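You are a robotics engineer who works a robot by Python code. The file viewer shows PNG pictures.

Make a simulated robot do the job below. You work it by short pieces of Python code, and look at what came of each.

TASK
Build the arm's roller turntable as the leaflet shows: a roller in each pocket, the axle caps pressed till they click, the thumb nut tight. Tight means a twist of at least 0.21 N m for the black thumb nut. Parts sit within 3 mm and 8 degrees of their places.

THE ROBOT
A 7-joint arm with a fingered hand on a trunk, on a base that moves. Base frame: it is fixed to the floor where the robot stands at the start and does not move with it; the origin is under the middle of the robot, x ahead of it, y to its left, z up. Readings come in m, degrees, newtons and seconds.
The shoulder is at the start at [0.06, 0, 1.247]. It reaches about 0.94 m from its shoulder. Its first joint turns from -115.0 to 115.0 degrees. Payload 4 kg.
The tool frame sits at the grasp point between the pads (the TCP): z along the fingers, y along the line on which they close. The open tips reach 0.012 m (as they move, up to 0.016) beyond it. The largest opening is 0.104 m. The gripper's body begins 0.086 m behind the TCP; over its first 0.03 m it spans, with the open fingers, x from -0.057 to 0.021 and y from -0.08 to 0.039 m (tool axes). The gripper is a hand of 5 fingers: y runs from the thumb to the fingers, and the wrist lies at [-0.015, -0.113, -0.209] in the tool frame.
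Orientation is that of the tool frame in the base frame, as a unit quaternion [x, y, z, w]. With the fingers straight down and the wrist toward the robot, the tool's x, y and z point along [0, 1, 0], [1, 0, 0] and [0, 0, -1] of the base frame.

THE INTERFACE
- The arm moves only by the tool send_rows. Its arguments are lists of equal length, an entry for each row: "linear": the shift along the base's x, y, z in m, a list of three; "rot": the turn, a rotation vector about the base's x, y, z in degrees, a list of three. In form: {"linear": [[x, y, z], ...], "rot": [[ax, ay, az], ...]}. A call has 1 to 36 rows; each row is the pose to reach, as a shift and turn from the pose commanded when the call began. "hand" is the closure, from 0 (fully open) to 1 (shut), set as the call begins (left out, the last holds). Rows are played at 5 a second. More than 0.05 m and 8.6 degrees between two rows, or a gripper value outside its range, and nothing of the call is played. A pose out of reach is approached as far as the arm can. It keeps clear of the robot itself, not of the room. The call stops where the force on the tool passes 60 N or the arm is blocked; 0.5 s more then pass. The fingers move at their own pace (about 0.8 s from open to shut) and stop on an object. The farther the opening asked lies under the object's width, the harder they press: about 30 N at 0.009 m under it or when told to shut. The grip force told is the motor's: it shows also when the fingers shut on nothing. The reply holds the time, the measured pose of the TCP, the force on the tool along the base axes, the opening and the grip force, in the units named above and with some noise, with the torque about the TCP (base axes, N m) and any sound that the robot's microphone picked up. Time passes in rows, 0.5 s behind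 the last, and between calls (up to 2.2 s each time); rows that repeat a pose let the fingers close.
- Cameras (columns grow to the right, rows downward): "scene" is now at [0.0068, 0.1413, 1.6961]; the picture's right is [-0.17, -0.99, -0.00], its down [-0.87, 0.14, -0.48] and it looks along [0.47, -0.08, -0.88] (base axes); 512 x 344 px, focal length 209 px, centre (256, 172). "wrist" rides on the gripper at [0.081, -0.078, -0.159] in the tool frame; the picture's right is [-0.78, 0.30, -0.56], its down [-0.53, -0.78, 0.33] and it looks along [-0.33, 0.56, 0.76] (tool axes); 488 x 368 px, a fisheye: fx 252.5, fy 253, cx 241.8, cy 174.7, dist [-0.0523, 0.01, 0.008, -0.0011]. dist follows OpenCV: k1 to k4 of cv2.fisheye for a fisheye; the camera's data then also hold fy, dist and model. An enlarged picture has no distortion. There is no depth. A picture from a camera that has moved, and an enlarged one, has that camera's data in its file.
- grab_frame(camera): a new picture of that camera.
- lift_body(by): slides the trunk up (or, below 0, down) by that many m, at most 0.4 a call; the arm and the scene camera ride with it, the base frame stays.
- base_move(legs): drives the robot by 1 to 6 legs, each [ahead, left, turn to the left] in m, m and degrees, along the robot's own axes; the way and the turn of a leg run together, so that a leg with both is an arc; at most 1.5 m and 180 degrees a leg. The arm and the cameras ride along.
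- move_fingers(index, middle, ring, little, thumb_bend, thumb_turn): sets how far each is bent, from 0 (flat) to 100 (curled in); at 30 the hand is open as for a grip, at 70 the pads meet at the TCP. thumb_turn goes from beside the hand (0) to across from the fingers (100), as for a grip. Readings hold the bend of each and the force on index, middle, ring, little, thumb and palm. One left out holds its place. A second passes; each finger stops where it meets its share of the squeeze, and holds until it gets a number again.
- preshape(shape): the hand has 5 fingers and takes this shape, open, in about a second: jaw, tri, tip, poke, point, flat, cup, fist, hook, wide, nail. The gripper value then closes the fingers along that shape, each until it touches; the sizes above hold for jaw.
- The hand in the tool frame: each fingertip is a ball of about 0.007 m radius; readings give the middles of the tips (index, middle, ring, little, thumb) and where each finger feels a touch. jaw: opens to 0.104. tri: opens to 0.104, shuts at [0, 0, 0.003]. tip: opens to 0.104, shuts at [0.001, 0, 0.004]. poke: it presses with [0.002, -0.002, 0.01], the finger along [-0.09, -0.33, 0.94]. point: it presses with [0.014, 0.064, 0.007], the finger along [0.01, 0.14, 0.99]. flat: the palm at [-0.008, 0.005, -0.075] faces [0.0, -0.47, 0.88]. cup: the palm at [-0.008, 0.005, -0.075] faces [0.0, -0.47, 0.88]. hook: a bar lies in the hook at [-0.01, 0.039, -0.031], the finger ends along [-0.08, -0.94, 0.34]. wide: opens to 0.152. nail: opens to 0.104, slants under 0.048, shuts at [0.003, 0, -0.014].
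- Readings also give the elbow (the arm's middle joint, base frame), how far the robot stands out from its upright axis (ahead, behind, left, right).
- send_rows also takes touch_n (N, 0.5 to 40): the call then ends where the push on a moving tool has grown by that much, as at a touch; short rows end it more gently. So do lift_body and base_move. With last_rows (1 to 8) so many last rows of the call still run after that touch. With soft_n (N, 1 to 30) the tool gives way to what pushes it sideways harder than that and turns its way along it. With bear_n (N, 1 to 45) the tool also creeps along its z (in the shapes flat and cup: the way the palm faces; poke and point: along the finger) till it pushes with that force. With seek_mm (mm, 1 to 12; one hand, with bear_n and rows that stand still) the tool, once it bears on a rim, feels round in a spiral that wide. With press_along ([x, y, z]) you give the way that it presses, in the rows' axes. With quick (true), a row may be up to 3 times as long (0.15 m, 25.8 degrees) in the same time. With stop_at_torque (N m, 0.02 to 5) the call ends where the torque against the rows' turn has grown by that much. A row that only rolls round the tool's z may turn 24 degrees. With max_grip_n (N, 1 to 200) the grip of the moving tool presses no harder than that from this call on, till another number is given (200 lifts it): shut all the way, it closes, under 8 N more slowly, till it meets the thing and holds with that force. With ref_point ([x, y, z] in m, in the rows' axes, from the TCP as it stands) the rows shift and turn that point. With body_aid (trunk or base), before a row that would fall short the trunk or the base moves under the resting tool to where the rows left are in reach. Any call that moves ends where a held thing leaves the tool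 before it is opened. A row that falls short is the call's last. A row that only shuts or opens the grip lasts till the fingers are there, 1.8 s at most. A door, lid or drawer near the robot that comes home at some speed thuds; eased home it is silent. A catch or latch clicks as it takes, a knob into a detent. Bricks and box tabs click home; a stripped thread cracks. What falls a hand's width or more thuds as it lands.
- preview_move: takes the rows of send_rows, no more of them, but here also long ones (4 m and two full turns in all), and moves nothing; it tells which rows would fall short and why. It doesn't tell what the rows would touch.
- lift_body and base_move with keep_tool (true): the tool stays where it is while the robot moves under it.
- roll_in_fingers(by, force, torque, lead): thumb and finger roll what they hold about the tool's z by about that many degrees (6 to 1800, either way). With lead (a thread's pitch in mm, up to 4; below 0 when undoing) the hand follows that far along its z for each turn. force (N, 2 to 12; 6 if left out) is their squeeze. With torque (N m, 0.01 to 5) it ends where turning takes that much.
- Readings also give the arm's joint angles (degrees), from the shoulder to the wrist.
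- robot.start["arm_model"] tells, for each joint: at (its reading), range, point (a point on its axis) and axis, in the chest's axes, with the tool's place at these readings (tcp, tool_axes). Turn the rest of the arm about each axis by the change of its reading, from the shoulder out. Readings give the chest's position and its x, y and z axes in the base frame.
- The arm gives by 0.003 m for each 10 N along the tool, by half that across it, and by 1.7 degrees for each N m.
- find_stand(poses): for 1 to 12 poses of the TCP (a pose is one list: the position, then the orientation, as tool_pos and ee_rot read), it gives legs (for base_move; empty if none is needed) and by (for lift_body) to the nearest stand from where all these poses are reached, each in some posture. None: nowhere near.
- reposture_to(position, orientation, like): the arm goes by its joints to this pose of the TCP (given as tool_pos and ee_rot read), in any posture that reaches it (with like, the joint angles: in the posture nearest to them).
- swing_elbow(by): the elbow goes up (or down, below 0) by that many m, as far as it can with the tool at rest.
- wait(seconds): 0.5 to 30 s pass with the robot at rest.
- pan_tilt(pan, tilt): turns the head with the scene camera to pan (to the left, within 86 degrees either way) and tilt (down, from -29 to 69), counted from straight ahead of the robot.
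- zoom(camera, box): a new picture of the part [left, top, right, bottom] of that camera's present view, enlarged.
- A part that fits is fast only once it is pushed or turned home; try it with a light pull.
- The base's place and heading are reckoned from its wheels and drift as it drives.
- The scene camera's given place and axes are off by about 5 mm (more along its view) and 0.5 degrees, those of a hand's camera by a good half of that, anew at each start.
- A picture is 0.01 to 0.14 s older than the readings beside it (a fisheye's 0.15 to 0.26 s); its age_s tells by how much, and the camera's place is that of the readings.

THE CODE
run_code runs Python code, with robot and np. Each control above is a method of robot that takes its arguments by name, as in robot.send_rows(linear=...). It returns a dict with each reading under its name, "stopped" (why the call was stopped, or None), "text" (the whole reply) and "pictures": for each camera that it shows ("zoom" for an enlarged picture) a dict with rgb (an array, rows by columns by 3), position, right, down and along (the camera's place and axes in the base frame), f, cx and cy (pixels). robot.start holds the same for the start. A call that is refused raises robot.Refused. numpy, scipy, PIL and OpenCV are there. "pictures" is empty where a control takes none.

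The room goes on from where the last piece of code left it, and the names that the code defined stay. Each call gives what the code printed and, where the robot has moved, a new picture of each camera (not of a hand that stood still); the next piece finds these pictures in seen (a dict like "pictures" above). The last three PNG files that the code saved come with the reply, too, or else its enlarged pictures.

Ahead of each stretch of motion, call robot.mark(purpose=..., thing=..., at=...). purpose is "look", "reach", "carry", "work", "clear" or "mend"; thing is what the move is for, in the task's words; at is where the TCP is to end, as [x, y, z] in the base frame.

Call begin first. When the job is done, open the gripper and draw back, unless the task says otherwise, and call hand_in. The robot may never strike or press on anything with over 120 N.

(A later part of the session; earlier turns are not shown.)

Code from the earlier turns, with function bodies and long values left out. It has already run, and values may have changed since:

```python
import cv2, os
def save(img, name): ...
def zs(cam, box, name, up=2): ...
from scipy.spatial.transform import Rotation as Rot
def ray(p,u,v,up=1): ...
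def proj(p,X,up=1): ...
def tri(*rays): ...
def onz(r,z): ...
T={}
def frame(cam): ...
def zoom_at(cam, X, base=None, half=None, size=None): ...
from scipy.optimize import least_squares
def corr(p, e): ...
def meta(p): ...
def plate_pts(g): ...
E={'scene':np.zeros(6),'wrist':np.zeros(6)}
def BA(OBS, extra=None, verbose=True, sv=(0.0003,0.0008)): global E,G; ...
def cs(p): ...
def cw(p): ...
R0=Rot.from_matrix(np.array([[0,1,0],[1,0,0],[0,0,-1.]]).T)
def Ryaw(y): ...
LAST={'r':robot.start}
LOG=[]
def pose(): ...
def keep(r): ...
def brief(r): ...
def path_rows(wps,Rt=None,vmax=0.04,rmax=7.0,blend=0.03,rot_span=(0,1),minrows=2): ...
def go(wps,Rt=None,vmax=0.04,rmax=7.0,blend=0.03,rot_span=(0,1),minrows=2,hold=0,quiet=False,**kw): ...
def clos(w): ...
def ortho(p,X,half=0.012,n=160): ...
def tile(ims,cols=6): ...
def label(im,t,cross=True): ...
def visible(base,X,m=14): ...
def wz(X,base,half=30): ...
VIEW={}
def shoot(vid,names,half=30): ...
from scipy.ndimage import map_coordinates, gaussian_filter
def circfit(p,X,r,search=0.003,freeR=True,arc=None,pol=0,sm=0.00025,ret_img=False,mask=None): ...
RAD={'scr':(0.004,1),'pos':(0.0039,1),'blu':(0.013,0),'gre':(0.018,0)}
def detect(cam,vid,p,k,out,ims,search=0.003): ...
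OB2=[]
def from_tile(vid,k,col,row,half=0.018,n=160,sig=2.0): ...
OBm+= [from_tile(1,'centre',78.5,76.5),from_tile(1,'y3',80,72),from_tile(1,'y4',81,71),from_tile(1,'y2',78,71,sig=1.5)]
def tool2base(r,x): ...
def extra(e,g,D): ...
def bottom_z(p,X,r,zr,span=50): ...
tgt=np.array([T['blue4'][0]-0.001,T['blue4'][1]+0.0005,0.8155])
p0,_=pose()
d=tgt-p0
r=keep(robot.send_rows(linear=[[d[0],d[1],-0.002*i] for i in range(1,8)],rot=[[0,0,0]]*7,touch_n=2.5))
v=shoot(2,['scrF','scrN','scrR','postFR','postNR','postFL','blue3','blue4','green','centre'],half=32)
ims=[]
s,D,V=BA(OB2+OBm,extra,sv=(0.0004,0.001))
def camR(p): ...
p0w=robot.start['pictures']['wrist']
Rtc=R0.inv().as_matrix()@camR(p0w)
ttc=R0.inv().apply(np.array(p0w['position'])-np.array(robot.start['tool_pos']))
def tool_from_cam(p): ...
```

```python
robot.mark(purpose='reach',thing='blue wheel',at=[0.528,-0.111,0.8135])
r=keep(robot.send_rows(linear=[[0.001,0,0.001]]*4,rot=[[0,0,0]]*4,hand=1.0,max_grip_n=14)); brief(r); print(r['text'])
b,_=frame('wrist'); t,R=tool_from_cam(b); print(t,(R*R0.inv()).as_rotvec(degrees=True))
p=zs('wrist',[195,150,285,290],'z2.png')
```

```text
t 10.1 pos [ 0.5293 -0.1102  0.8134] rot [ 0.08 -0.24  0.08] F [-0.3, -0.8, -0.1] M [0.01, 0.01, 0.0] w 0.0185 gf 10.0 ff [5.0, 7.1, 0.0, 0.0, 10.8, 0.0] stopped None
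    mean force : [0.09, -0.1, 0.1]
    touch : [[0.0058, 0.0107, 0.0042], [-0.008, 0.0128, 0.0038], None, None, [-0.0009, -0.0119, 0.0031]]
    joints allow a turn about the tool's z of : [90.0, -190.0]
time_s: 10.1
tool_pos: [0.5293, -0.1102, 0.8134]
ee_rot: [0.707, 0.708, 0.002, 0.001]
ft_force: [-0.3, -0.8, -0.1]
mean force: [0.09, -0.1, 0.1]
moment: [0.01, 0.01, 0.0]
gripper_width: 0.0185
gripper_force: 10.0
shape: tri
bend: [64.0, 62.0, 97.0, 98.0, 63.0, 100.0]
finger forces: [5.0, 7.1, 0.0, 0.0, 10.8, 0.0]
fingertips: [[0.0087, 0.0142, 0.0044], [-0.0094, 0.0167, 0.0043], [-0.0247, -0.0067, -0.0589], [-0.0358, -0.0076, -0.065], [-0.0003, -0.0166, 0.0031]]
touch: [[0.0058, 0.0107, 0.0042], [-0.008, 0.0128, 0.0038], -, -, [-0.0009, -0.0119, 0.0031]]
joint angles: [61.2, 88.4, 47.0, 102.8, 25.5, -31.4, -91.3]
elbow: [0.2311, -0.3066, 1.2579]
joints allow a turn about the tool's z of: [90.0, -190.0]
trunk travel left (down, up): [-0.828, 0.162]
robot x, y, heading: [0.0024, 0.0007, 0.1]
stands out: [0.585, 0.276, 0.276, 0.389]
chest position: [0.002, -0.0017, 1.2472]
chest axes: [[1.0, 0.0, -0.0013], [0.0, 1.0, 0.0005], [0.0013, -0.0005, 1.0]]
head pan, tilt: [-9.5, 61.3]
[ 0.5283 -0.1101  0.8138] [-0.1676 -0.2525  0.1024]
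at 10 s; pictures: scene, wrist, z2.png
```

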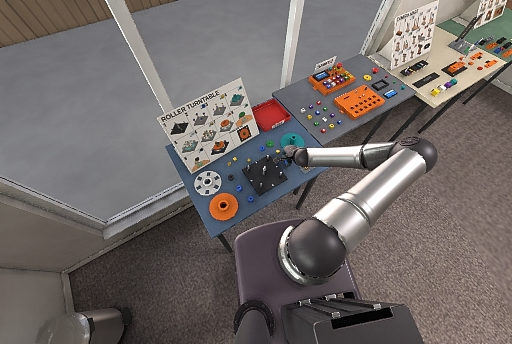

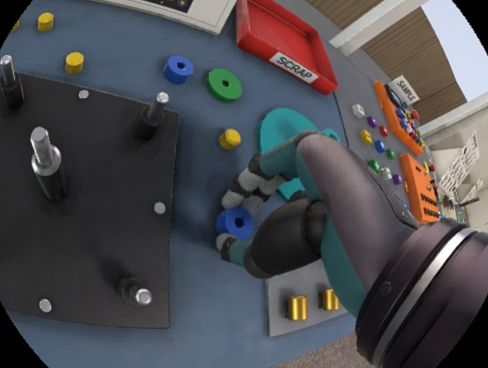

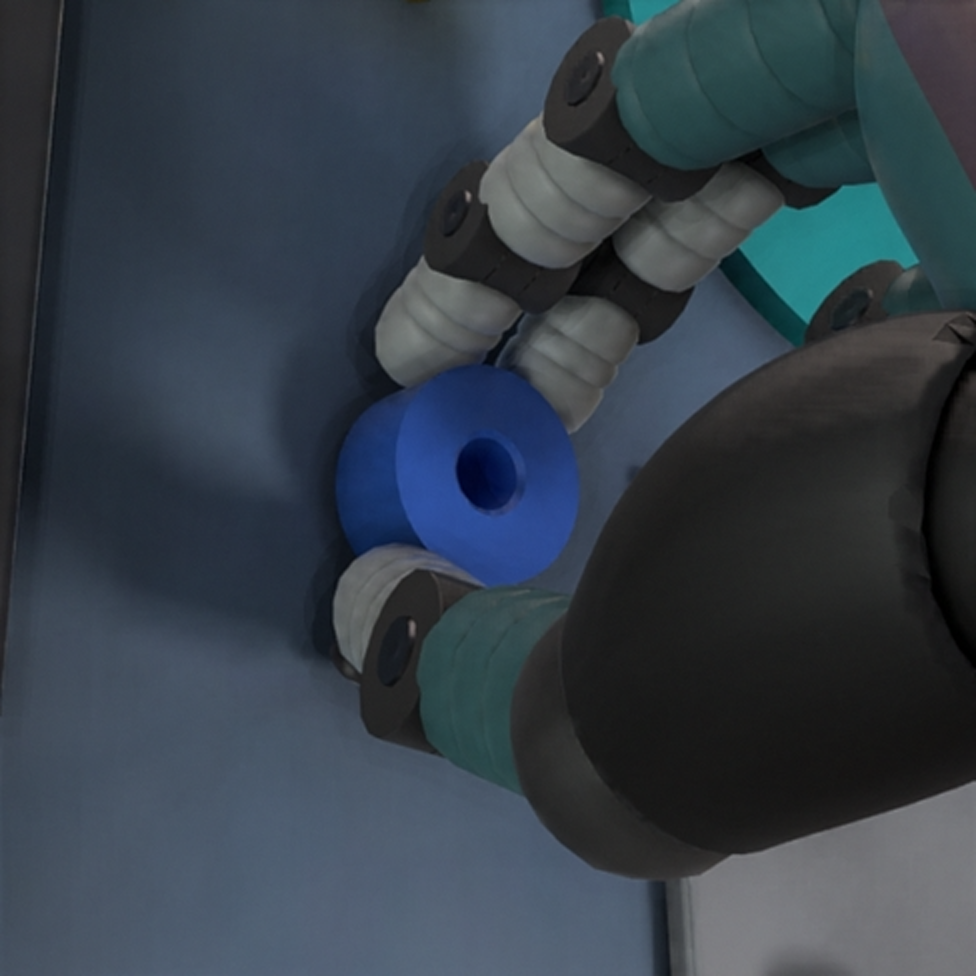

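```python
FIX=['scrF','scrL','scrN','scrR','postFL','postFR','postNL','postNR']
vid_counter=[10]
def locate(names,search=0.004,show='z1.png',sv=(0.001,0.002),verbose=True):
    vid_counter[0]+=1; vid=vid_counter[0]
    v=shoot(vid,names,half=32); ob=[]; ims=[]
    for k,p in v['z'].items(): detect('wrist',vid,p,k,ob,ims,search=search)
    def f(x):
        r=[]
        for cam,_,p,u,vv,k,s in ob: r+=list((proj(corr(p,E['wrist']+x),T[k])[0]-[u,vv])/(1.5*s))
        return np.r_[r,x/np.array([sv[0]]*3+[sv[1]]*3)]
    s=least_squares(f,np.zeros(6),x_scale=0.001,loss='cauchy')
    v['dx']=s.x; v['ob']=ob; v['ims']=ims; v['e']=E['wrist']+s.x
    res=np.linalg.norm(s.fun[:-6].reshape(-1,2),axis=1); v['res']=res
    t,R=tool_from_cam(corr(v['base'],s.x)); v['tool']=t; v['R']=R
    t0,R0_=tool_from_cam(v['base'])
    if verbose:
        print('view',vid,dict(zip([o[5] for o in ob],res.round(1).tolist())))
        print('  reply',LAST['r']['tool_pos'],'cam-given',t0,(R0_*R0.inv()).as_rotvec(degrees=True).round(2),'pnp',t,(R*R0.inv()).as_rotvec(degrees=True).round(2))
    if show and ims: save(tile(ims,7),show)
    return v
def vcam(v,p=None): return corr(v['base'] if p is None else p,v['e'])
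def to_cam(v,X): q=vcam(v); return camR(q).T@(np.array(X)-q['position'])
def from_cam(v,c): q=vcam(v); return camR(q)@c+q['position']
def fit_held(v,Xguess,r,search=0.004,half=36,**kw):
    p=zoom_at('wrist',Xguess,vcam(v),half=half)
    Xn,rr,vis=circfit(vcam(v,p),Xguess,r,search=search,**kw)
    return Xn,rr,vis,p
v=locate(['scrF','scrN','scrR','postFR','postNR','blue3','green'])
Xn,rr,vis,p=fit_held(v,T['blue4'],0.013)
HC=to_cam(v,Xn); print('held',Xn,rr,HC,'in tool',v['R'].inv().apply(Xn-v['tool']))
save(tile(v['ims']+[vis],8),'z1.png')
off=Xn-v['tool']
hov=np.r_[T['postNR'][:2]-off[:2],0.858+0.008+0.014-off[2]]
print(hov)
robot.mark(purpose='carry',thing='blue wheel',at=[hov[0],hov[1],0.8485])
p0,_=pose()
r=go([[p0[0],p0[1],0.89],[hov[0],hov[1],0.895],hov],Ryaw(0),vmax=0.03,hold=1)
v=locate(['scrF','scrN','scrR','scrL','postFR','postFL','postNL','blue3','green'],show=None)
Xh=from_cam(v,HC); Xn,rr,vis,p=fit_held(v,Xh,0.013); print('pred',Xh,'seen',Xn,rr,'post',T['postNR'])
save(tile(v['ims']+[vis],8),'z2.png')
p=zs('wrist',[175,160,285,290],'z3.png')
```

```text
view 11 {'scrF': 0.2, 'scrN': 0.1, 'scrR': 0.3, 'postFR': 0.4, 'postNR': 0.2, 'blue3': 0.5, 'green': 0.6}
  reply [0.5293, -0.1102, 0.8134] cam-given [ 0.5283 -0.1101  0.8138] [-0.17 -0.25  0.1 ] pnp [ 0.5279 -0.1103  0.8139] [-0.12 -0.28 -0.  ]
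held [ 0.5278 -0.1129  0.8157] 0.0130394494947215 [-0.0012  0.0368  0.1913] in tool [-0.0026 -0.0001 -0.0018]
[ 0.4483 -0.0554  0.8782]
t 12.2 pos [ 0.4487 -0.0541  0.8798] rot [ 0.16  0.16 -0.08] F [0.6, 0.6, -0.7] M [0.02, 0.02, 0.02] w 0.0175 gf 14.0 ff [3.6, 9.7, 0.1, 0.0, 12.0, 0.0] stopped None
    touch : [[0.0062, 0.0101, 0.0058], [-0.0068, 0.0141, 0.0033], None, None, [-0.0009, -0.012, 0.003]]
    joints allow a turn about the tool's z of : [170.0, -220.0]
view 12 {'scrF': 0.3, 'scrN': 0.0, 'scrR': 0.4, 'scrL': 0.1, 'postFR': 0.2, 'postFL': 0.4, 'postNL': 0.3, 'blue3': 0.2, 'green': 0.4}
  reply [0.4487, -0.0541, 0.8798] cam-given [ 0.4487 -0.0553  0.8786] [-0.01  0.13  0.02] pnp [ 0.4474 -0.0551  0.8818] [ 0.02 -0.01 -0.05]
pred [ 0.4473 -0.0577  0.8835] seen [ 0.4489 -0.0584  0.8835] 0.012767561947254993 post [ 0.4481 -0.0579  0.8563]
at 12 s; pictures: scene, wrist, z1.png, z2.png, z3.png
```

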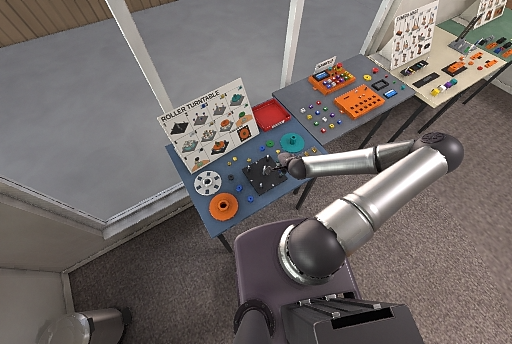

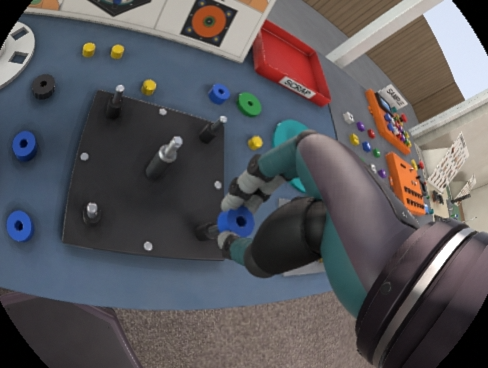

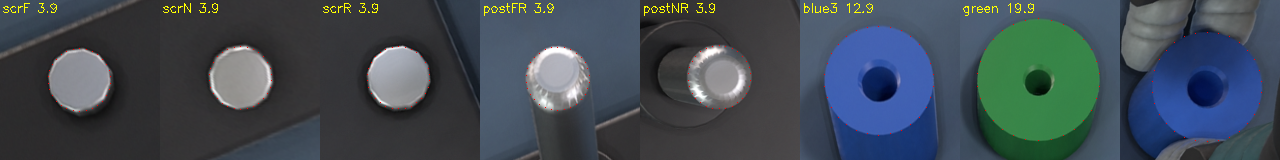

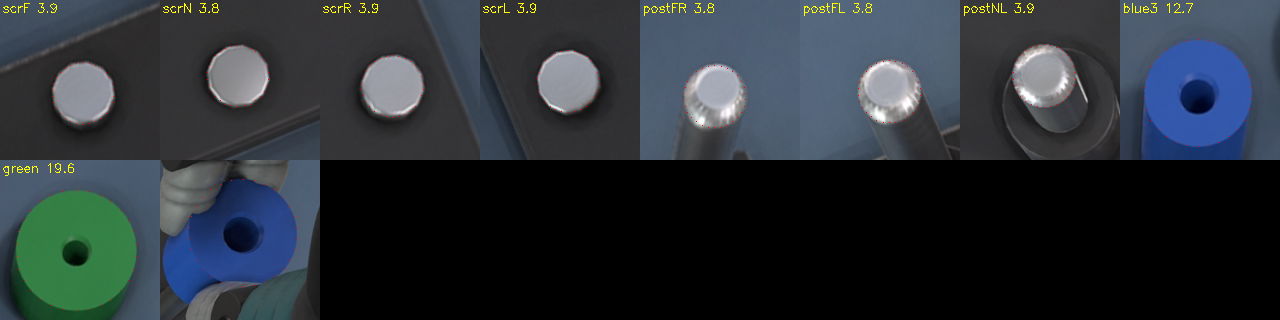

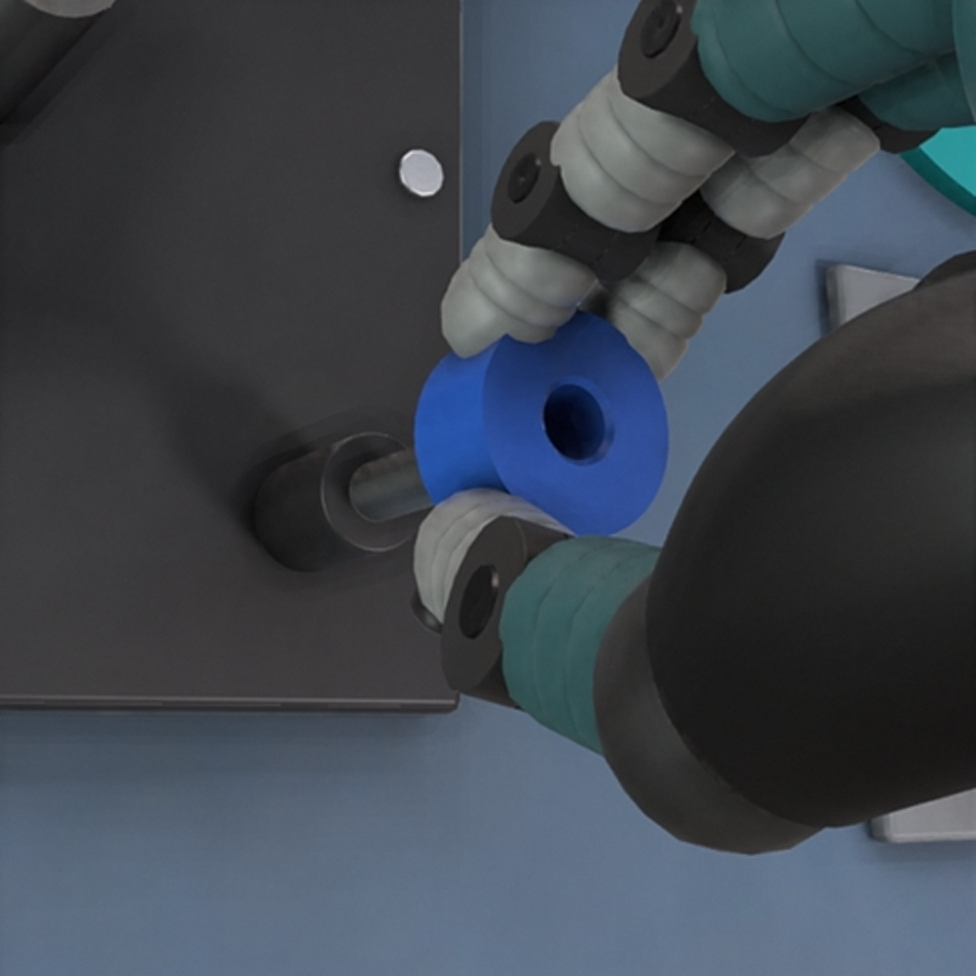

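```python
from scipy.optimize import minimize
def axis_frame(tx,ty):
    return Rot.from_rotvec([tx,ty,0]).as_matrix()
def cyl_curves(q,X,tx,ty,circles,sides,n=72):
    # X: centre of top face. circles: (r, depth below top, 'all'|'near'|'far'); sides: (r,d0,d1)
    A=axis_frame(tx,ty); c=A.T@(q['position']-X); a0=np.arctan2(c[1],c[0]); out=[]
    for r,d,mode in circles:
        lim=np.arccos(min(r/np.hypot(c[0],c[1]),1))
        if mode=='all': a=np.linspace(0,2*np.pi,n,endpoint=False)
        elif mode=='near': a=a0+np.linspace(-lim,lim,n//2)
        else: a=a0+np.pi+np.linspace(-(np.pi-lim),np.pi-lim,n//2)
        pts=np.c_[r*np.cos(a),r*np.sin(a),np.full(len(a),-d)]; tan=np.c_[-np.sin(a),np.cos(a),0*a]
        out.append((pts,tan))
    for r,d0,d1 in sides:
        lim=np.arccos(min(r/np.hypot(c[0],c[1]),1))
        for sg in (-1,1):
            d=np.linspace(d0,d1,8); a=a0+sg*lim
            out.append((np.c_[np.full(8,r*np.cos(a)),np.full(8,r*np.sin(a)),-d],np.tile([0,0,1.],(8,1))))
    pts=np.concatenate([o[0] for o in out])@A.T+X; tan=np.concatenate([o[1] for o in out])@A.T
    uv=proj(q,pts); t=proj(q,pts+tan*1e-4)-uv; t/=np.linalg.norm(t,axis=1)[:,None]+1e-12
    return uv,np.c_[-t[:,1],t[:,0]]
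def cylfit(q,X0,circles,sides,colmask=None,tilt0=(0,0),sz=0.003,fixtilt=False,sigs=(6,3,1.3),starts=None):
    im=np.sqrt(q['rgb'].astype(float)+8); H,W=im.shape[:2]
    wgt=np.ones((H,W))
    if colmask is not None:
        m=colmask(q['rgb'].astype(float)).astype(np.uint8); m=cv2.morphologyEx(m,cv2.MORPH_OPEN,np.ones((3,3)))
        wgt=cv2.dilate(m,np.ones((9,9))).astype(float)
    Gs={}
    for sg in sigs:
        Gs[sg]=[np.stack([gaussian_filter(im[...,c],sg,order=o) for c in range(3)],-1)*sg*gaussian_filter(wgt,sg/2)[...,None] for o in ((0,1),(1,0))]
    def sc(x,sg):
        tx,ty=(tilt0 if fixtilt else x[3:5]*0.05)
        uv,nr=cyl_curves(q,X0+x[:3]/1000,tx,ty,circles,sides)
        mx=(uv[:,0]-0.5).astype(np.float32)[None]; my=(uv[:,1]-0.5).astype(np.float32)[None]
        gx=cv2.remap(Gs[sg][0],mx,my,cv2.INTER_LINEAR)[0]; gy=cv2.remap(Gs[sg][1],mx,my,cv2.INTER_LINEAR)[0]
        m=np.linalg.norm(gx*nr[:,:1]+gy*nr[:,1:],axis=1)
        return -np.sqrt(np.minimum(m,1.0)+1e-4).mean()+0.002*(x[2]/1000/sz)**2
    best=None
    for st in (starts or [(0,0,0,0),(0,0,3,0),(0,0,-3,0),(0,0,0,3),(0,0,0,-3)]):
        x=np.r_[st[0],st[1],0,tilt0[0]/0.05+st[2],tilt0[1]/0.05+st[3]].astype(float)
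        for sg in sigs:
            s=minimize(sc,x,args=(sg,),method='Nelder-Mead',options=dict(initial_simplex=np.r_[[x],x+np.eye(5)*sg*0.2],xatol=0.01,fatol=1e-6,maxfev=900)); x=s.x
        if best is None or s.fun<best[0]: best=(s.fun,x)
    x=best[1]; tx,ty=(tilt0 if fixtilt else x[3:5]*0.05); X=X0+x[:3]/1000
    uv,_=cyl_curves(q,X,tx,ty,circles,sides)
    vis=cv2.resize(q['rgb'],None,fx=2,fy=2,interpolation=cv2.INTER_CUBIC)
    for u,v_ in uv*2: cv2.circle(vis,(int(u),int(v_)),1,(255,0,0),-1)
    return X,np.array([tx,ty]),best[0],vis
isblue=lambda im:(im[...,2]>1.9*im[...,0])&(im[...,2]>1.45*im[...,1])
BLUE=([(0.013,0,'all'),(0.013,0.0138,'near')],[(0.013,0.001,0.013)])
v=locate(['scrF','scrN','scrR','scrL','postFR','postFL','postNL','blue3','green'],show=None)
Xh=from_cam(v,HC); p=zoom_at('wrist',Xh-[0,0,0.005],vcam(v),half=30)
X,tl,sc_,vis=cylfit(vcam(v,p),Xh,*BLUE,colmask=isblue)
print(Xh,X,np.degrees(tl),sc_); save(vis,'z1.png')
print('bottom',X+axis_frame(*tl)@[0,0,-0.0138])
```

```text
view 13 {'scrF': 0.3, 'scrN': 0.0, 'scrR': 0.4, 'scrL': 0.1, 'postFR': 0.2, 'postFL': 0.4, 'postNL': 0.2, 'blue3': 0.2, 'green': 0.3}
  reply [0.4487, -0.0541, 0.8798] cam-given [ 0.4487 -0.0553  0.8786] [-0.01  0.13  0.02] pnp [ 0.4474 -0.0551  0.8818] [ 0.02 -0.01 -0.05]
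[ 0.4473 -0.0577  0.8835] [ 0.4489 -0.0581  0.8839] [1.6145 3.0088] -0.5605090004860155
bottom [ 0.4482 -0.0578  0.8701]
at 12 s; pictures: z1.png
```

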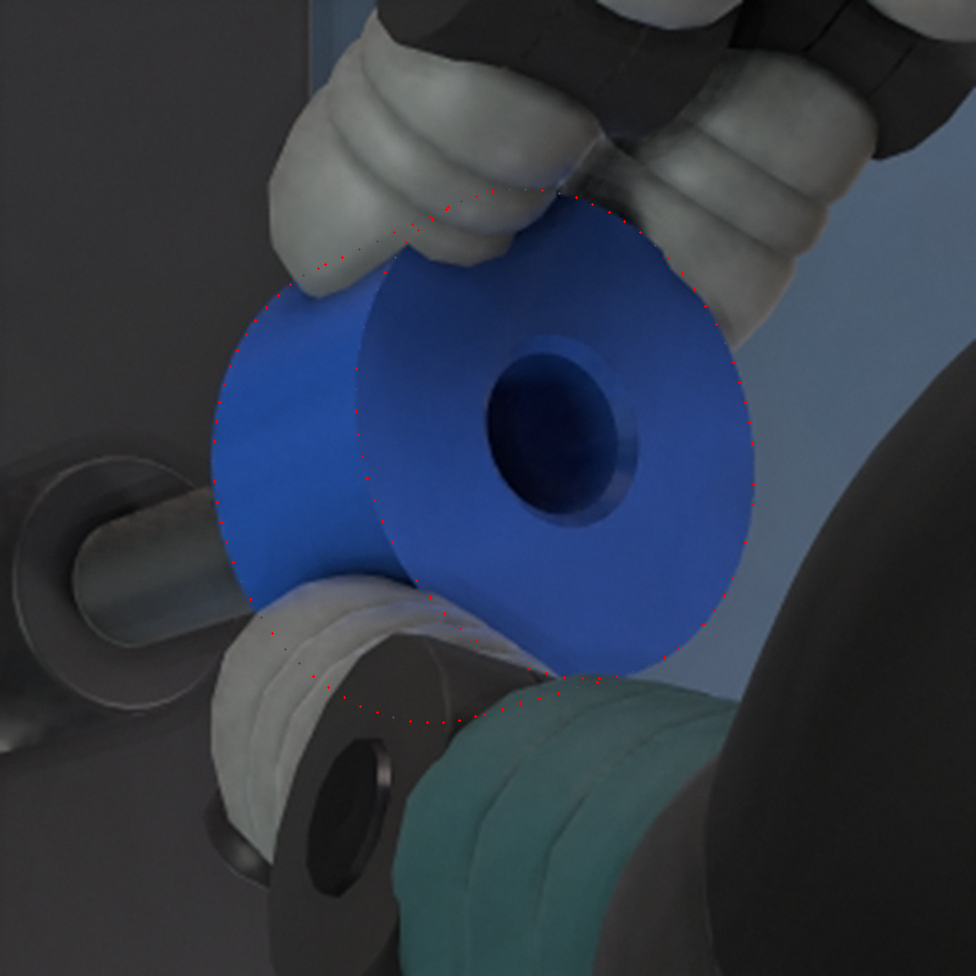

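```python
def descend(dz,dxy=(0,0),tilt=(0,0,0),ref=None,step=0.004,nfix=2,**kw):
    n=int(np.ceil(abs(dz)/step)); L=[];Q=[]
    for i in range(1,n+1):
        w=min(1,i/nfix); L.append([dxy[0]*w,dxy[1]*w,dz*i/n]); Q.append([float(a*w) for a in tilt])
    if ref is not None: kw['ref_point']=[float(a) for a in ref]
    r=keep(robot.send_rows(linear=L,rot=Q,**kw)); brief(r); return r
robot.mark(purpose='carry',thing='blue wheel',at=[0.4483,-0.0554,0.8485])
r=descend(-0.033,(0,0),(-1.5,-2.8,0),ref=(0,-0.0025,-0.012),touch_n=5)
p=zs('wrist',[175,160,285,290],'z3.png')
```

```text
t 14.6 pos [ 0.4481 -0.0547  0.8465] rot [-1.38 -2.84 -0.08] F [0.8, -0.2, 2.2] M [0.04, 0.0, 0.01] w 0.0181 gf 14.2 ff [3.2, 10.0, 0.0, 0.1, 12.7, 0.0] stopped None
    touch : [[0.006, 0.0095, 0.0044], [-0.0079, 0.0147, 0.0026], None, None, [-0.0014, -0.0114, 0.0028]]
    joints allow a turn about the tool's z of : [50.0, -230.0]
at 15 s; pictures: scene, wrist, z3.png
```

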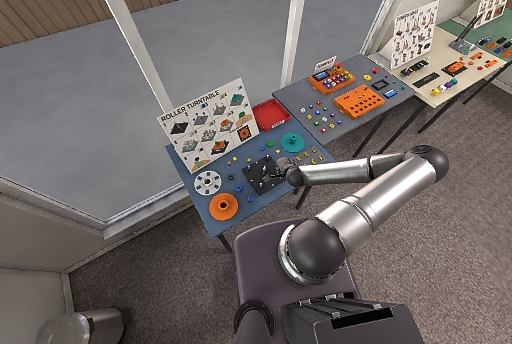

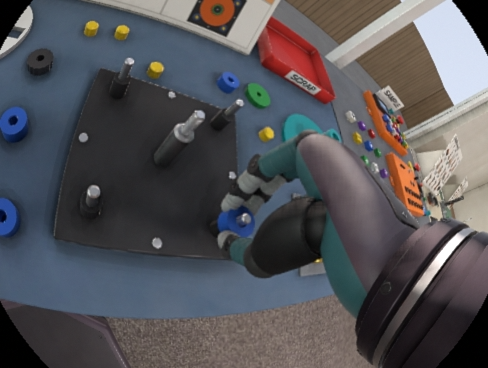

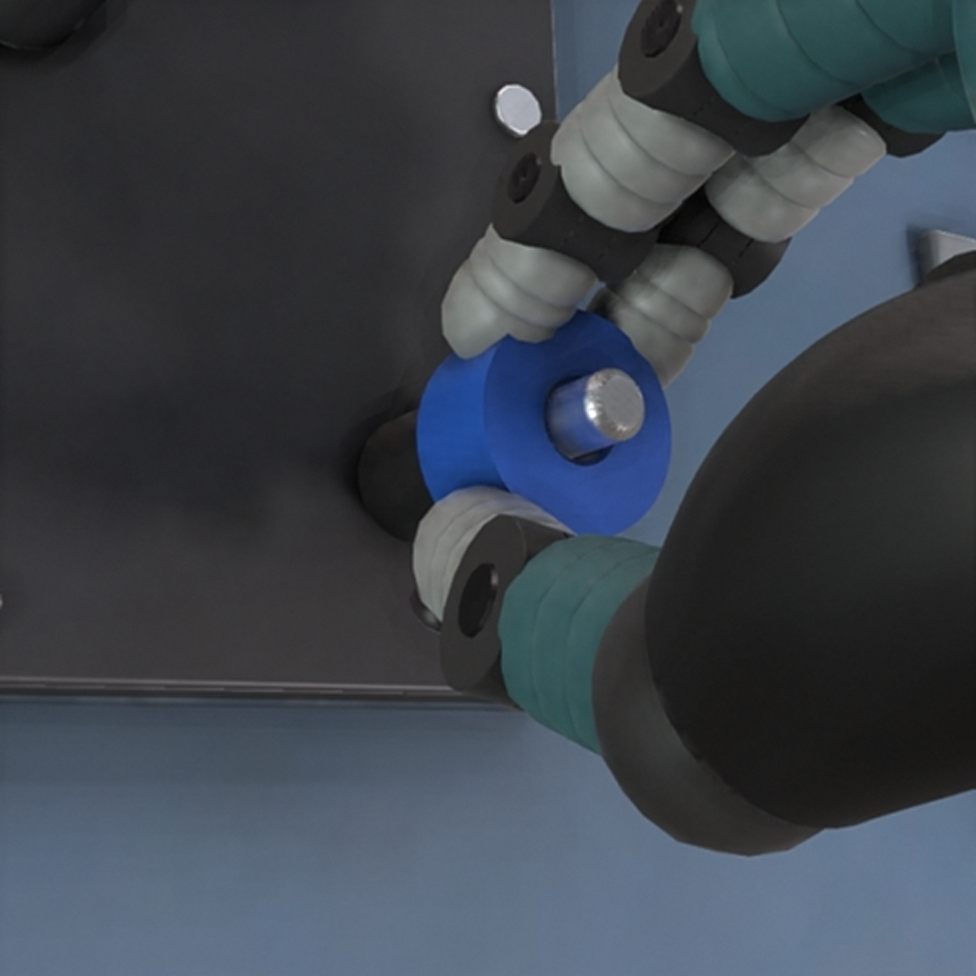

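```python
def go2(wps,Rt=None,pre=0,hold=0,vmax=0.035,rmax=7.0,blend=0.025,rot_span=(0,1),quiet=False,**kw):
    P_,Q=path_rows(wps,Rt,vmax,rmax,blend,rot_span)
    P_=np.r_[np.zeros((pre,3)),P_,np.repeat(P_[-1:],hold,0)]; Q=np.r_[np.zeros((pre,3)),Q,np.repeat(Q[-1:],hold,0)]
    r=keep(robot.send_rows(linear=P_.tolist(),rot=Q.tolist(),**kw))
    if not quiet: brief(r)
    return r
def close(force,n=3,shift=(0,0,0),**kw):
    r=keep(robot.send_rows(linear=[[float(a) for a in shift]]*n,rot=[[0,0,0]]*n,hand=1.0,max_grip_n=force,**kw)); brief(r); return r
ZG=0.8135
def reach_part(k,thing,zclear,w,yaw=0,zg=None,pre=1,off=(0,0.0005),hold=1,via=()):
    zg=ZG if zg is None else zg
    Rz=Ryaw(yaw); tgt=np.r_[T[k][:2],zg]-Rz.apply([off[0],off[1],0])
    p0,_=pose()
    robot.mark(purpose='reach',thing=thing,at=tgt.tolist())
    return go2([[p0[0],p0[1],zclear],*via,[tgt[0],tgt[1],zclear],tgt+[0,0,0.003]],Rz,pre=pre,hold=hold,hand=clos(w),rot_span=(0.2,0.8)),tgt
r,tgt=reach_part('blue3','blue wheel',0.895,0.044)
v=locate(['scrF','postFR','blue3','green'],show='z1.png')
print(tgt)
```

```text
t 18.6 pos [ 0.6286 -0.0031  0.8154] rot [-0.16  0.    0.  ] F [-0.3, 0.5, -0.1] M [-0.03, -0.01, 0.0] w 0.0452 gf 0.0 ff [0.0, 0.1, 0.0, 0.1, 0.0, 0.1] stopped None
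    joints allow a turn about the tool's z of : [150.0, -130.0]
view 14 {'scrF': 0.3, 'postFR': 1.0, 'blue3': 0.2, 'green': 0.5}
  reply [0.6286, -0.0031, 0.8154] cam-given [ 0.6281 -0.0035  0.8155] [-0.38 -0.12  0.09] pnp [ 0.6273 -0.004   0.8161] [-0.37 -0.08  0.09]
[ 0.6294 -0.0033  0.8135]
at 19 s; pictures: scene, wrist, z1.png
```

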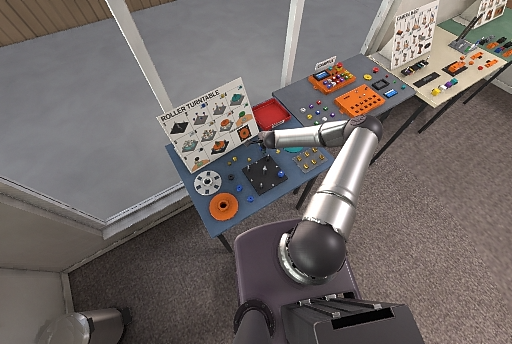

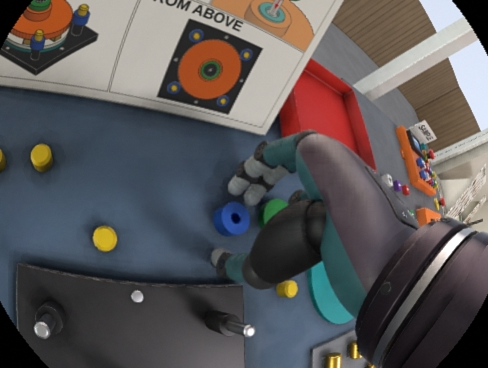

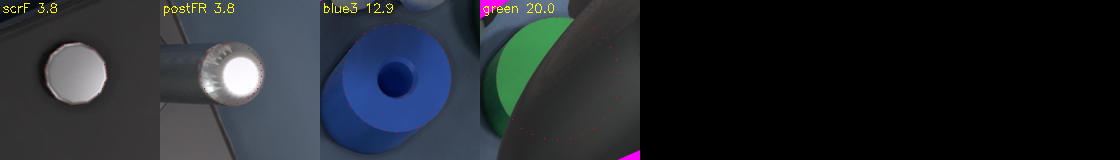

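```python
def held_pose(v,HC,model,mask,half=30,dz=0.005,**kw):
    Xh=from_cam(v,HC); p=zoom_at('wrist',Xh-[0,0,dz],vcam(v),half=half)
    X,tl,sc_,vis=cylfit(vcam(v,p),Xh,*model,colmask=mask,**kw)
    return X,tl,sc_,vis,Xh
r=close(9,n=4,shift=tgt-v['tool']+[0,0,0.0005])
v=locate(['scrF','postFR','postFL'],show=None)
X,tl,sc_,vis,_=held_pose(v,to_cam(v,T['blue3']),BLUE,isblue,sz=0.001)
HC=to_cam(v,X); off=X-v['tool']; print('held',X,np.degrees(tl),sc_,off); save(vis,'z1.png')
def carry_to(post,off,zh,zclear,thing,zend,yaw=0,via=()):
    hov=np.r_[T[post][:2]-off[:2],zh]
    robot.mark(purpose='carry',thing=thing,at=[hov[0],hov[1],zend])
    p0,_=pose()
    return go2([[p0[0],p0[1],zclear],*via,[hov[0],hov[1],zclear],hov],Ryaw(yaw),vmax=0.03,hold=2,blend=0.02)
r=carry_to('postFR',off,0.876,0.888,'blue wheel',0.847)
v=locate(['scrF','scrL','postFL','green','scrN'],show=None)
X,tl,sc_,vis,Xh=held_pose(v,HC,BLUE,isblue)
bot=X+axis_frame(*tl)@[0,0,-0.0138]
print(Xh,X,np.degrees(tl),sc_,'bottom',bot,'post',T['postFR']); save(vis,'z2.png'); save(tile(v['ims'],7),'z3.png')
```

```text
t 20.1 pos [ 0.6322 -0.0011  0.8136] rot [-0.16  0.    0.  ] F [-0.5, -0.7, 0.2] M [-0.01, 0.01, 0.03] w 0.0191 gf 7.2 ff [2.8, 3.1, 0.1, 0.1, 6.6, 0.0] stopped None
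    mean force : [-0.02, 0.04, 0.35]
    touch : [[0.0056, 0.0119, 0.004], [-0.0059, 0.0116, 0.0038], None, None, [-0.0006, -0.0128, 0.0033]]
    joints allow a turn about the tool's z of : [150.0, -130.0]
view 15 {'scrF': 0.3, 'postFR': 0.6, 'postFL': 0.1}
  reply [0.6322, -0.0011, 0.8136] cam-given [ 0.6305 -0.0002  0.8132] [-0.3 -0.   0.1] pnp [ 0.6299 -0.003   0.8138] [-0.34 -0.03  0.04]
held [ 0.6288 -0.0033  0.8155] [ 0.1447 -0.0809] -0.8007719420572253 [-0.0012 -0.0003  0.0017]
t 22.1 pos [ 0.5501 -0.016   0.8747] rot [-0.24 -0.08  0.  ] F [0.3, 0.7, 0.2] M [-0.01, -0.01, 0.02] w 0.0191 gf 7.8 ff [2.9, 3.1, 0.0, 0.0, 6.7, 0.0] stopped None
    mean force : [-0.02, -0.49, -0.18]
    touch : [[0.0058, 0.0121, 0.0034], [-0.0066, 0.0123, 0.0037], None, None, [-0.0003, -0.0111, 0.0031]]
    joints allow a turn about the tool's z of : [210.0, -200.0]
view 16 {'scrF': 0.6, 'scrL': 0.1, 'postFL': 0.4, 'green': 0.2}
  reply [0.5501, -0.016, 0.8747] cam-given [ 0.5489 -0.0169  0.875 ] [-0.33 -0.08  0.02] pnp [ 0.5498 -0.0174  0.8764] [-0.33 -0.13  0.01]
[ 0.5486 -0.0177  0.878 ] [ 0.5498 -0.018   0.8785] [-0.0007  1.1647] -0.727838252333286 bottom [ 0.5495 -0.018   0.8647] post [ 0.55   -0.0157  0.8563]
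at 22 s; pictures: scene, wrist, z1.png, z2.png, z3.png
```

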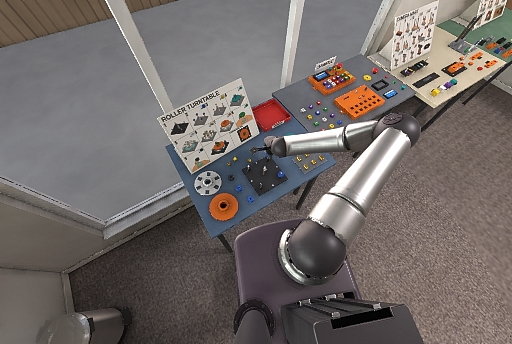

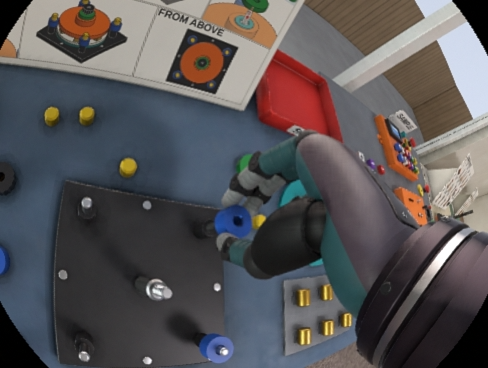

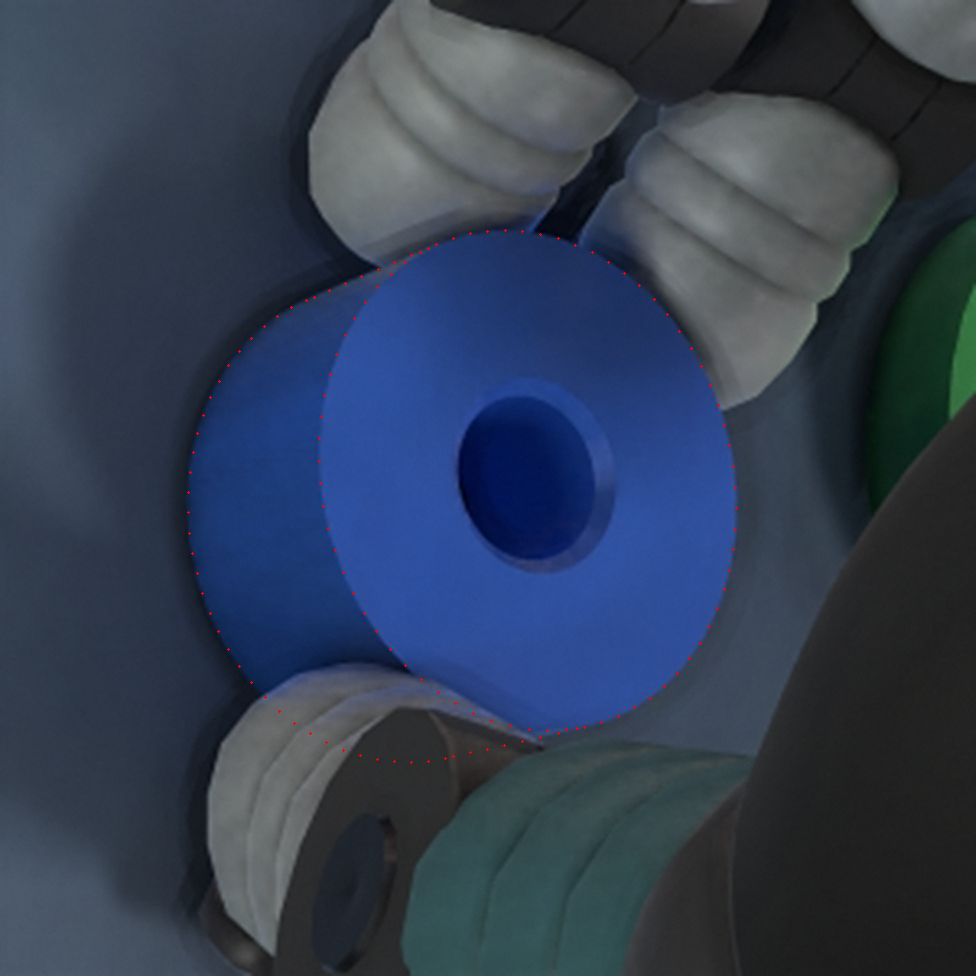

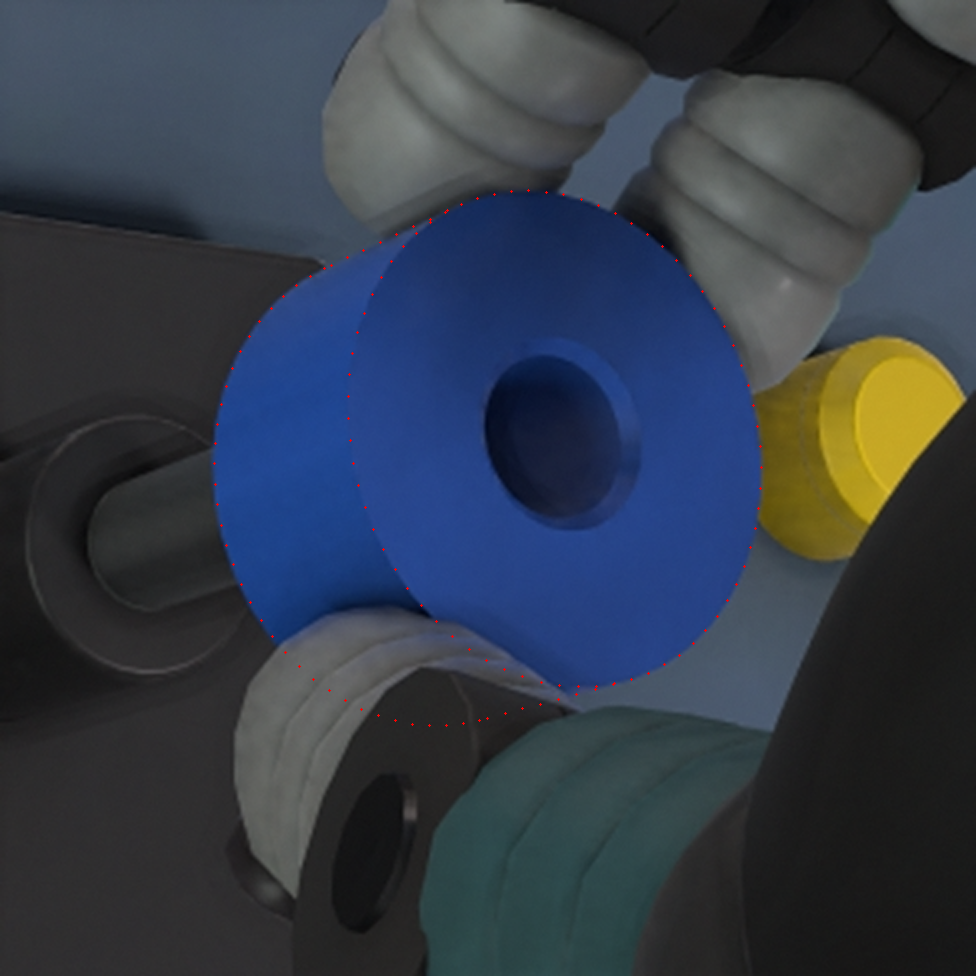

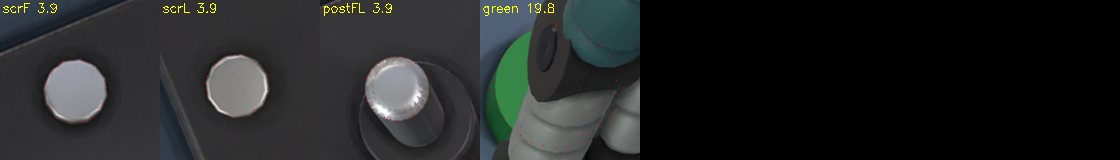

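```python
r=keep(robot.wait(seconds=0.6)); brief(r); print(r['chest position'],r['chest axes'],r['joint angles'])
v=locate(['scrF','scrL','postFL','scrR'],show=None)
X,tl,sc_,vis,Xh=held_pose(v,HC,BLUE,isblue)
bot=X+axis_frame(*tl)@[0,0,-0.0138]
print(Xh,X,np.degrees(tl),sc_,'bottom',bot,'post',T['postFR'])
Xs,rr,vis2,p=fit_held(v,np.r_[T['postFR'][:2],0.8362],0.008,search=0.002,half=25); print('spacer',Xs,rr)
save(tile(v['ims']+[vis2],7),'z3.png')
for l in LOG[-6:]: print(l['time_s'],l['tool_pos'],l['joint angles'],l['chest position'])
```

```text
t 22.7 pos [ 0.55   -0.0161  0.8746] rot [-0.16  0.    0.  ] F [-0.5, -0.3, -0.4] M [0.01, 0.0, 0.0] w 0.0193 gf 7.9 ff [4.3, 4.1, 0.0, 0.1, 7.5, 0.0] stopped None
    mean force : [0.02, -0.34, 0.17]
    touch : [[0.0047, 0.0121, 0.0035], [-0.0068, 0.012, 0.0038], None, None, [-0.0012, -0.0118, 0.003]]
[0.002, -0.0009, 1.2484] [[1.0, 0.0, -0.0015], [0.0, 1.0, 0.0002], [0.0015, -0.0002, 1.0]] [50.0, 82.3, 53.5, 108.3, 36.8, -42.4, -88.6]
view 17 {'scrF': 0.4, 'scrL': 0.1, 'postFL': 0.4, 'scrR': 0.3}
  reply [0.55, -0.0161, 0.8746] cam-given [ 0.5489 -0.0169  0.8748] [-0.34 -0.03  0.02] pnp [ 0.5486 -0.0177  0.8752] [-0.36 -0.03 -0.01]
[ 0.5474 -0.018   0.8769] [ 0.5486 -0.0187  0.8774] [0.1023 1.2412] -0.7318976581125742 bottom [ 0.5483 -0.0187  0.8636] post [ 0.55   -0.0157  0.8563]
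spacer [ 0.5498 -0.0153  0.8362] 0.007954214431564955
12.2 [0.4487, -0.0541, 0.8798] [65.4, 80.8, 50.1, 124.9, 23.9, -44.6, -84.2] [0.0018, -0.0016, 1.2468]
14.6 [0.4481, -0.0547, 0.8465] [66.2, 88.6, 46.9, 122.9, 12.9, -49.0, -82.5] [0.0014, -0.001, 1.246]
18.6 [0.6286, -0.0031, 0.8154] [39.2, 90.1, 51.3, 88.0, 41.1, -35.9, -93.8] [0.0019, -0.0011, 1.2438]
20.1 [0.6322, -0.0011, 0.8136] [38.7, 90.4, 51.2, 87.2, 41.1, -35.7, -93.9] [0.002, -0.0011, 1.2438]
22.1 [0.5501, -0.016, 0.8747] [50.0, 82.3, 53.5, 108.3, 36.7, -42.4, -88.6] [0.0021, -0.0009, 1.2484]
22.7 [0.55, -0.0161, 0.8746] [50.0, 82.3, 53.5, 108.3, 36.8, -42.4, -88.6] [0.002, -0.0009, 1.2484]
at 23 s; pictures: scene, wrist, z3.png
```

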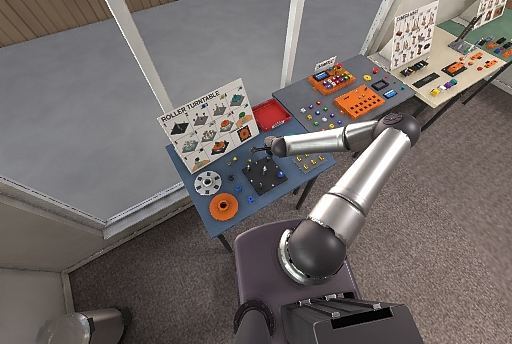

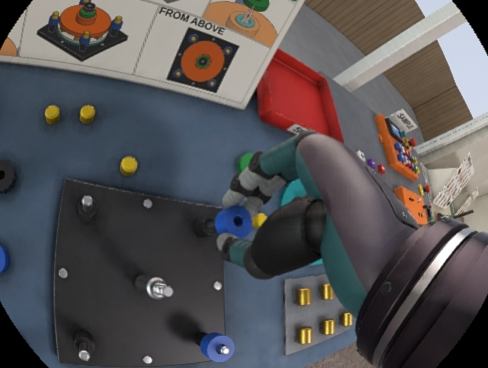

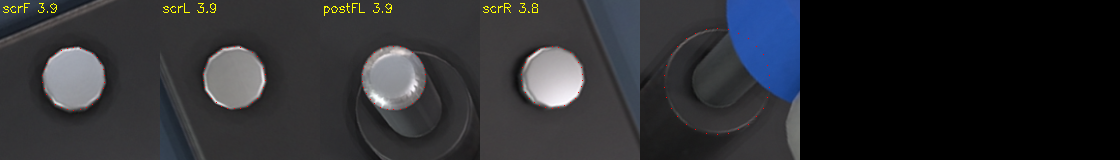

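```python
def seat(dxy,tl,dz,ref=(0,0,-0.012),first=0.002,touch=5,step=0.004):
    # first two rows mostly lateral, then straight down
    L=[[dxy[0]*0.7,dxy[1]*0.7,-first/2],[dxy[0],dxy[1],-first]]; n=int(np.ceil((abs(dz)-first)/step))
    for i in range(1,n+1): L.append([dxy[0],dxy[1],-first-(abs(dz)-first)*i/n])
    t=[-np.degrees(tl[0]),-np.degrees(tl[1]),0]
    Q=[[a*0.7 for a in t]]+[t]*(len(L)-1)
    r=keep(robot.send_rows(linear=np.array(L).tolist(),rot=np.array(Q).tolist(),ref_point=list(map(float,ref)),touch_n=touch)); brief(r); return r
robot.mark(purpose='carry',thing='blue wheel',at=[0.5516,-0.0129,0.847])
r=seat((0.0016,0.0032),tl,-(bot[2]-0.8363)-0.0015)
p=zs('wrist',[175,160,285,290],'z3.png',up=1)
```

```text
t 24.9 pos [ 0.5511 -0.014   0.8461] rot [-0.32 -0.97  0.  ] F [0.1, 0.3, -0.3] M [0.0, 0.03, -0.02] w 0.0193 gf 8.2 ff [4.3, 4.2, 0.1, 0.0, 7.7, 0.0] stopped None
    touch : [[0.0037, 0.0117, 0.004], [-0.0077, 0.012, 0.0044], None, None, [-0.0012, -0.0116, 0.0033]]
    joints allow a turn about the tool's z of : [170.0, -200.0]
at 25 s; pictures: scene, wrist, z3.png
```

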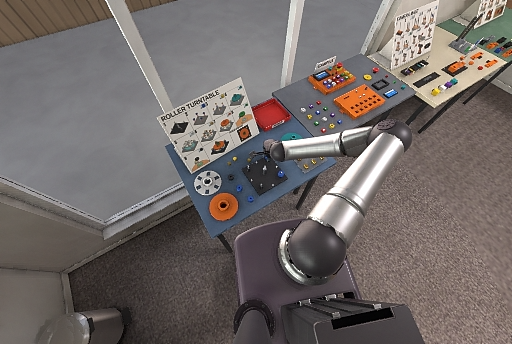

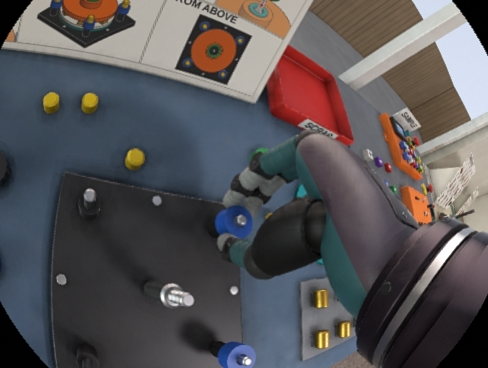

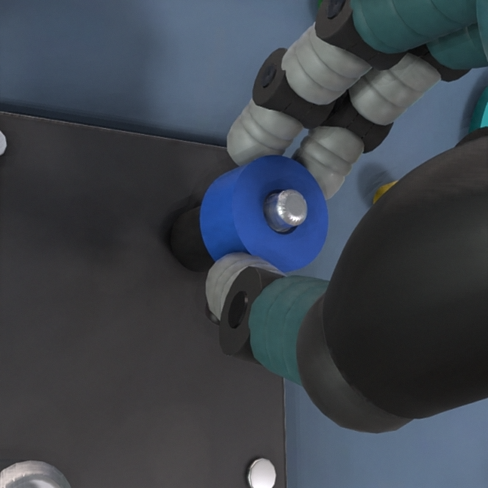

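```python
def settle(s=0.5):
    return keep(robot.wait(seconds=s))
r,tgt=reach_part('blue1','blue wheel',0.912,0.044,hold=0)
p0,_=pose()
r=close(9,n=4,shift=(tgt-p0)*[0.7,0.7,1])
v=locate(['nut','scrL','postFL','postNL','scrF'][1:],show=None)
X,tl,sc_,vis,_=held_pose(v,to_cam(v,T['blue1']),BLUE,isblue,sz=0.001)
HC=to_cam(v,X); off=X-v['tool']; print('held',X,np.degrees(tl),sc_,off); save(vis[::2,::2],'z1.png')
assert r['gripper_width']>0.015 and sc_<-0.4
def carry_to(post,off,zh,zclear,thing,zend,yaw=0,via=()):
    hov=np.r_[T[post][:2]-off[:2]+[0.0008,0.001],zh]
    robot.mark(purpose='carry',thing=thing,at=[hov[0],hov[1],zend])
    p0,_=pose()
    return go2([[p0[0],p0[1],zclear],*via,[hov[0],hov[1],zclear],hov],Ryaw(yaw),vmax=0.03,hold=4,blend=0.02,rot_span=(0.15,0.85))
r=carry_to('postFL',off,0.876,0.888,'blue wheel',0.847)
v=locate(['scrF','scrL','postNL','scrN','blue2'],show=None)
X,tl,sc_,vis,Xh=held_pose(v,HC,BLUE,isblue)
bot=X+axis_frame(*tl)@[0,0,-0.0138]
print(Xh,X,np.degrees(tl),sc_,'bottom',bot,'post',T['postFL']); save(vis,'z2.png')
Xs,rr,vis2,p=fit_held(v,np.r_[T['postFL'][:2],0.8362],0.008,search=0.003,half=25); print('spacer',Xs,rr)
save(tile(v['ims']+[vis2],7),'z3.png')
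```

```text
t 29.4 pos [0.4229 0.1444 0.8173] rot [ 0.24 -0.08 -0.16] F [0.3, 0.1, 0.8] M [0.02, 0.04, 0.02] w 0.0449 gf 0.2 ff [0.0, 0.1, 0.0, 0.1, 0.0, 0.0] stopped None
    joints allow a turn about the tool's z of : [50.0, -250.0]
t 31.6 pos [0.4229 0.1441 0.8125] rot [ 0.32 -0.16 -0.16] F [-0.7, -0.4, 0.3] M [-0.01, -0.01, 0.0] w 0.0194 gf 9.5 ff [3.9, 3.7, 0.0, 0.1, 7.9, 0.0] stopped None
    mean force : [-0.1, -0.17, -0.08]
    touch : [[0.0062, 0.0101, 0.0045], [-0.0068, 0.0115, 0.0046], None, None, [0.0009, -0.0133, 0.0034]]
    joints allow a turn about the tool's z of : [40.0, -250.0]
view 18 {'scrL': 12.3, 'postFL': 31.0, 'postNL': 0.6, 'scrF': 0.4}
  reply [0.4229, 0.1441, 0.8125] cam-given [0.4216 0.1435 0.8119] [ 0.12 -0.14 -0.07] pnp [0.4209 0.1457 0.8106] [ 0.16 -0.15 -0.03]
held [0.4196 0.1458 0.8133] [0.2182 1.0577] -0.7135964076491114 [-0.0013  0.0001  0.0027]
t 34.2 pos [0.5101 0.0877 0.8774] rot [-0.16  0.   -0.16] F [-0.6, -0.8, -0.2] M [-0.01, 0.0, -0.03] w 0.0193 gf 9.0 ff [3.9, 3.6, 0.0, 0.1, 7.7, 0.0] stopped None
    mean force : [0.43, 0.35, 0.01]
    touch : [[0.0062, 0.0095, 0.0042], [-0.0069, 0.0114, 0.0038], None, None, [0.0015, -0.0133, 0.0031]]
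    joints allow a turn about the tool's z of : [190.0, -220.0]
view 19 {'scrF': 19.9, 'scrL': 0.1, 'postNL': 1.7, 'scrN': 0.4}
  reply [0.5101, 0.0877, 0.8774] cam-given [0.5082 0.0861 0.8763] [-0.36 -0.1  -0.16] pnp [0.5083 0.0855 0.8768] [-0.33 -0.11 -0.12]
[0.507  0.0856 0.8795] [0.5073 0.0853 0.8787] [-0.3955  0.6329] -0.740315756713714 bottom [0.5071 0.0852 0.8649] post [0.5077 0.0862 0.8563]
spacer [0.5074 0.0867 0.8362] 0.007958737566842396
at 34 s; pictures: scene, wrist, z1.png, z2.png, z3.png
```

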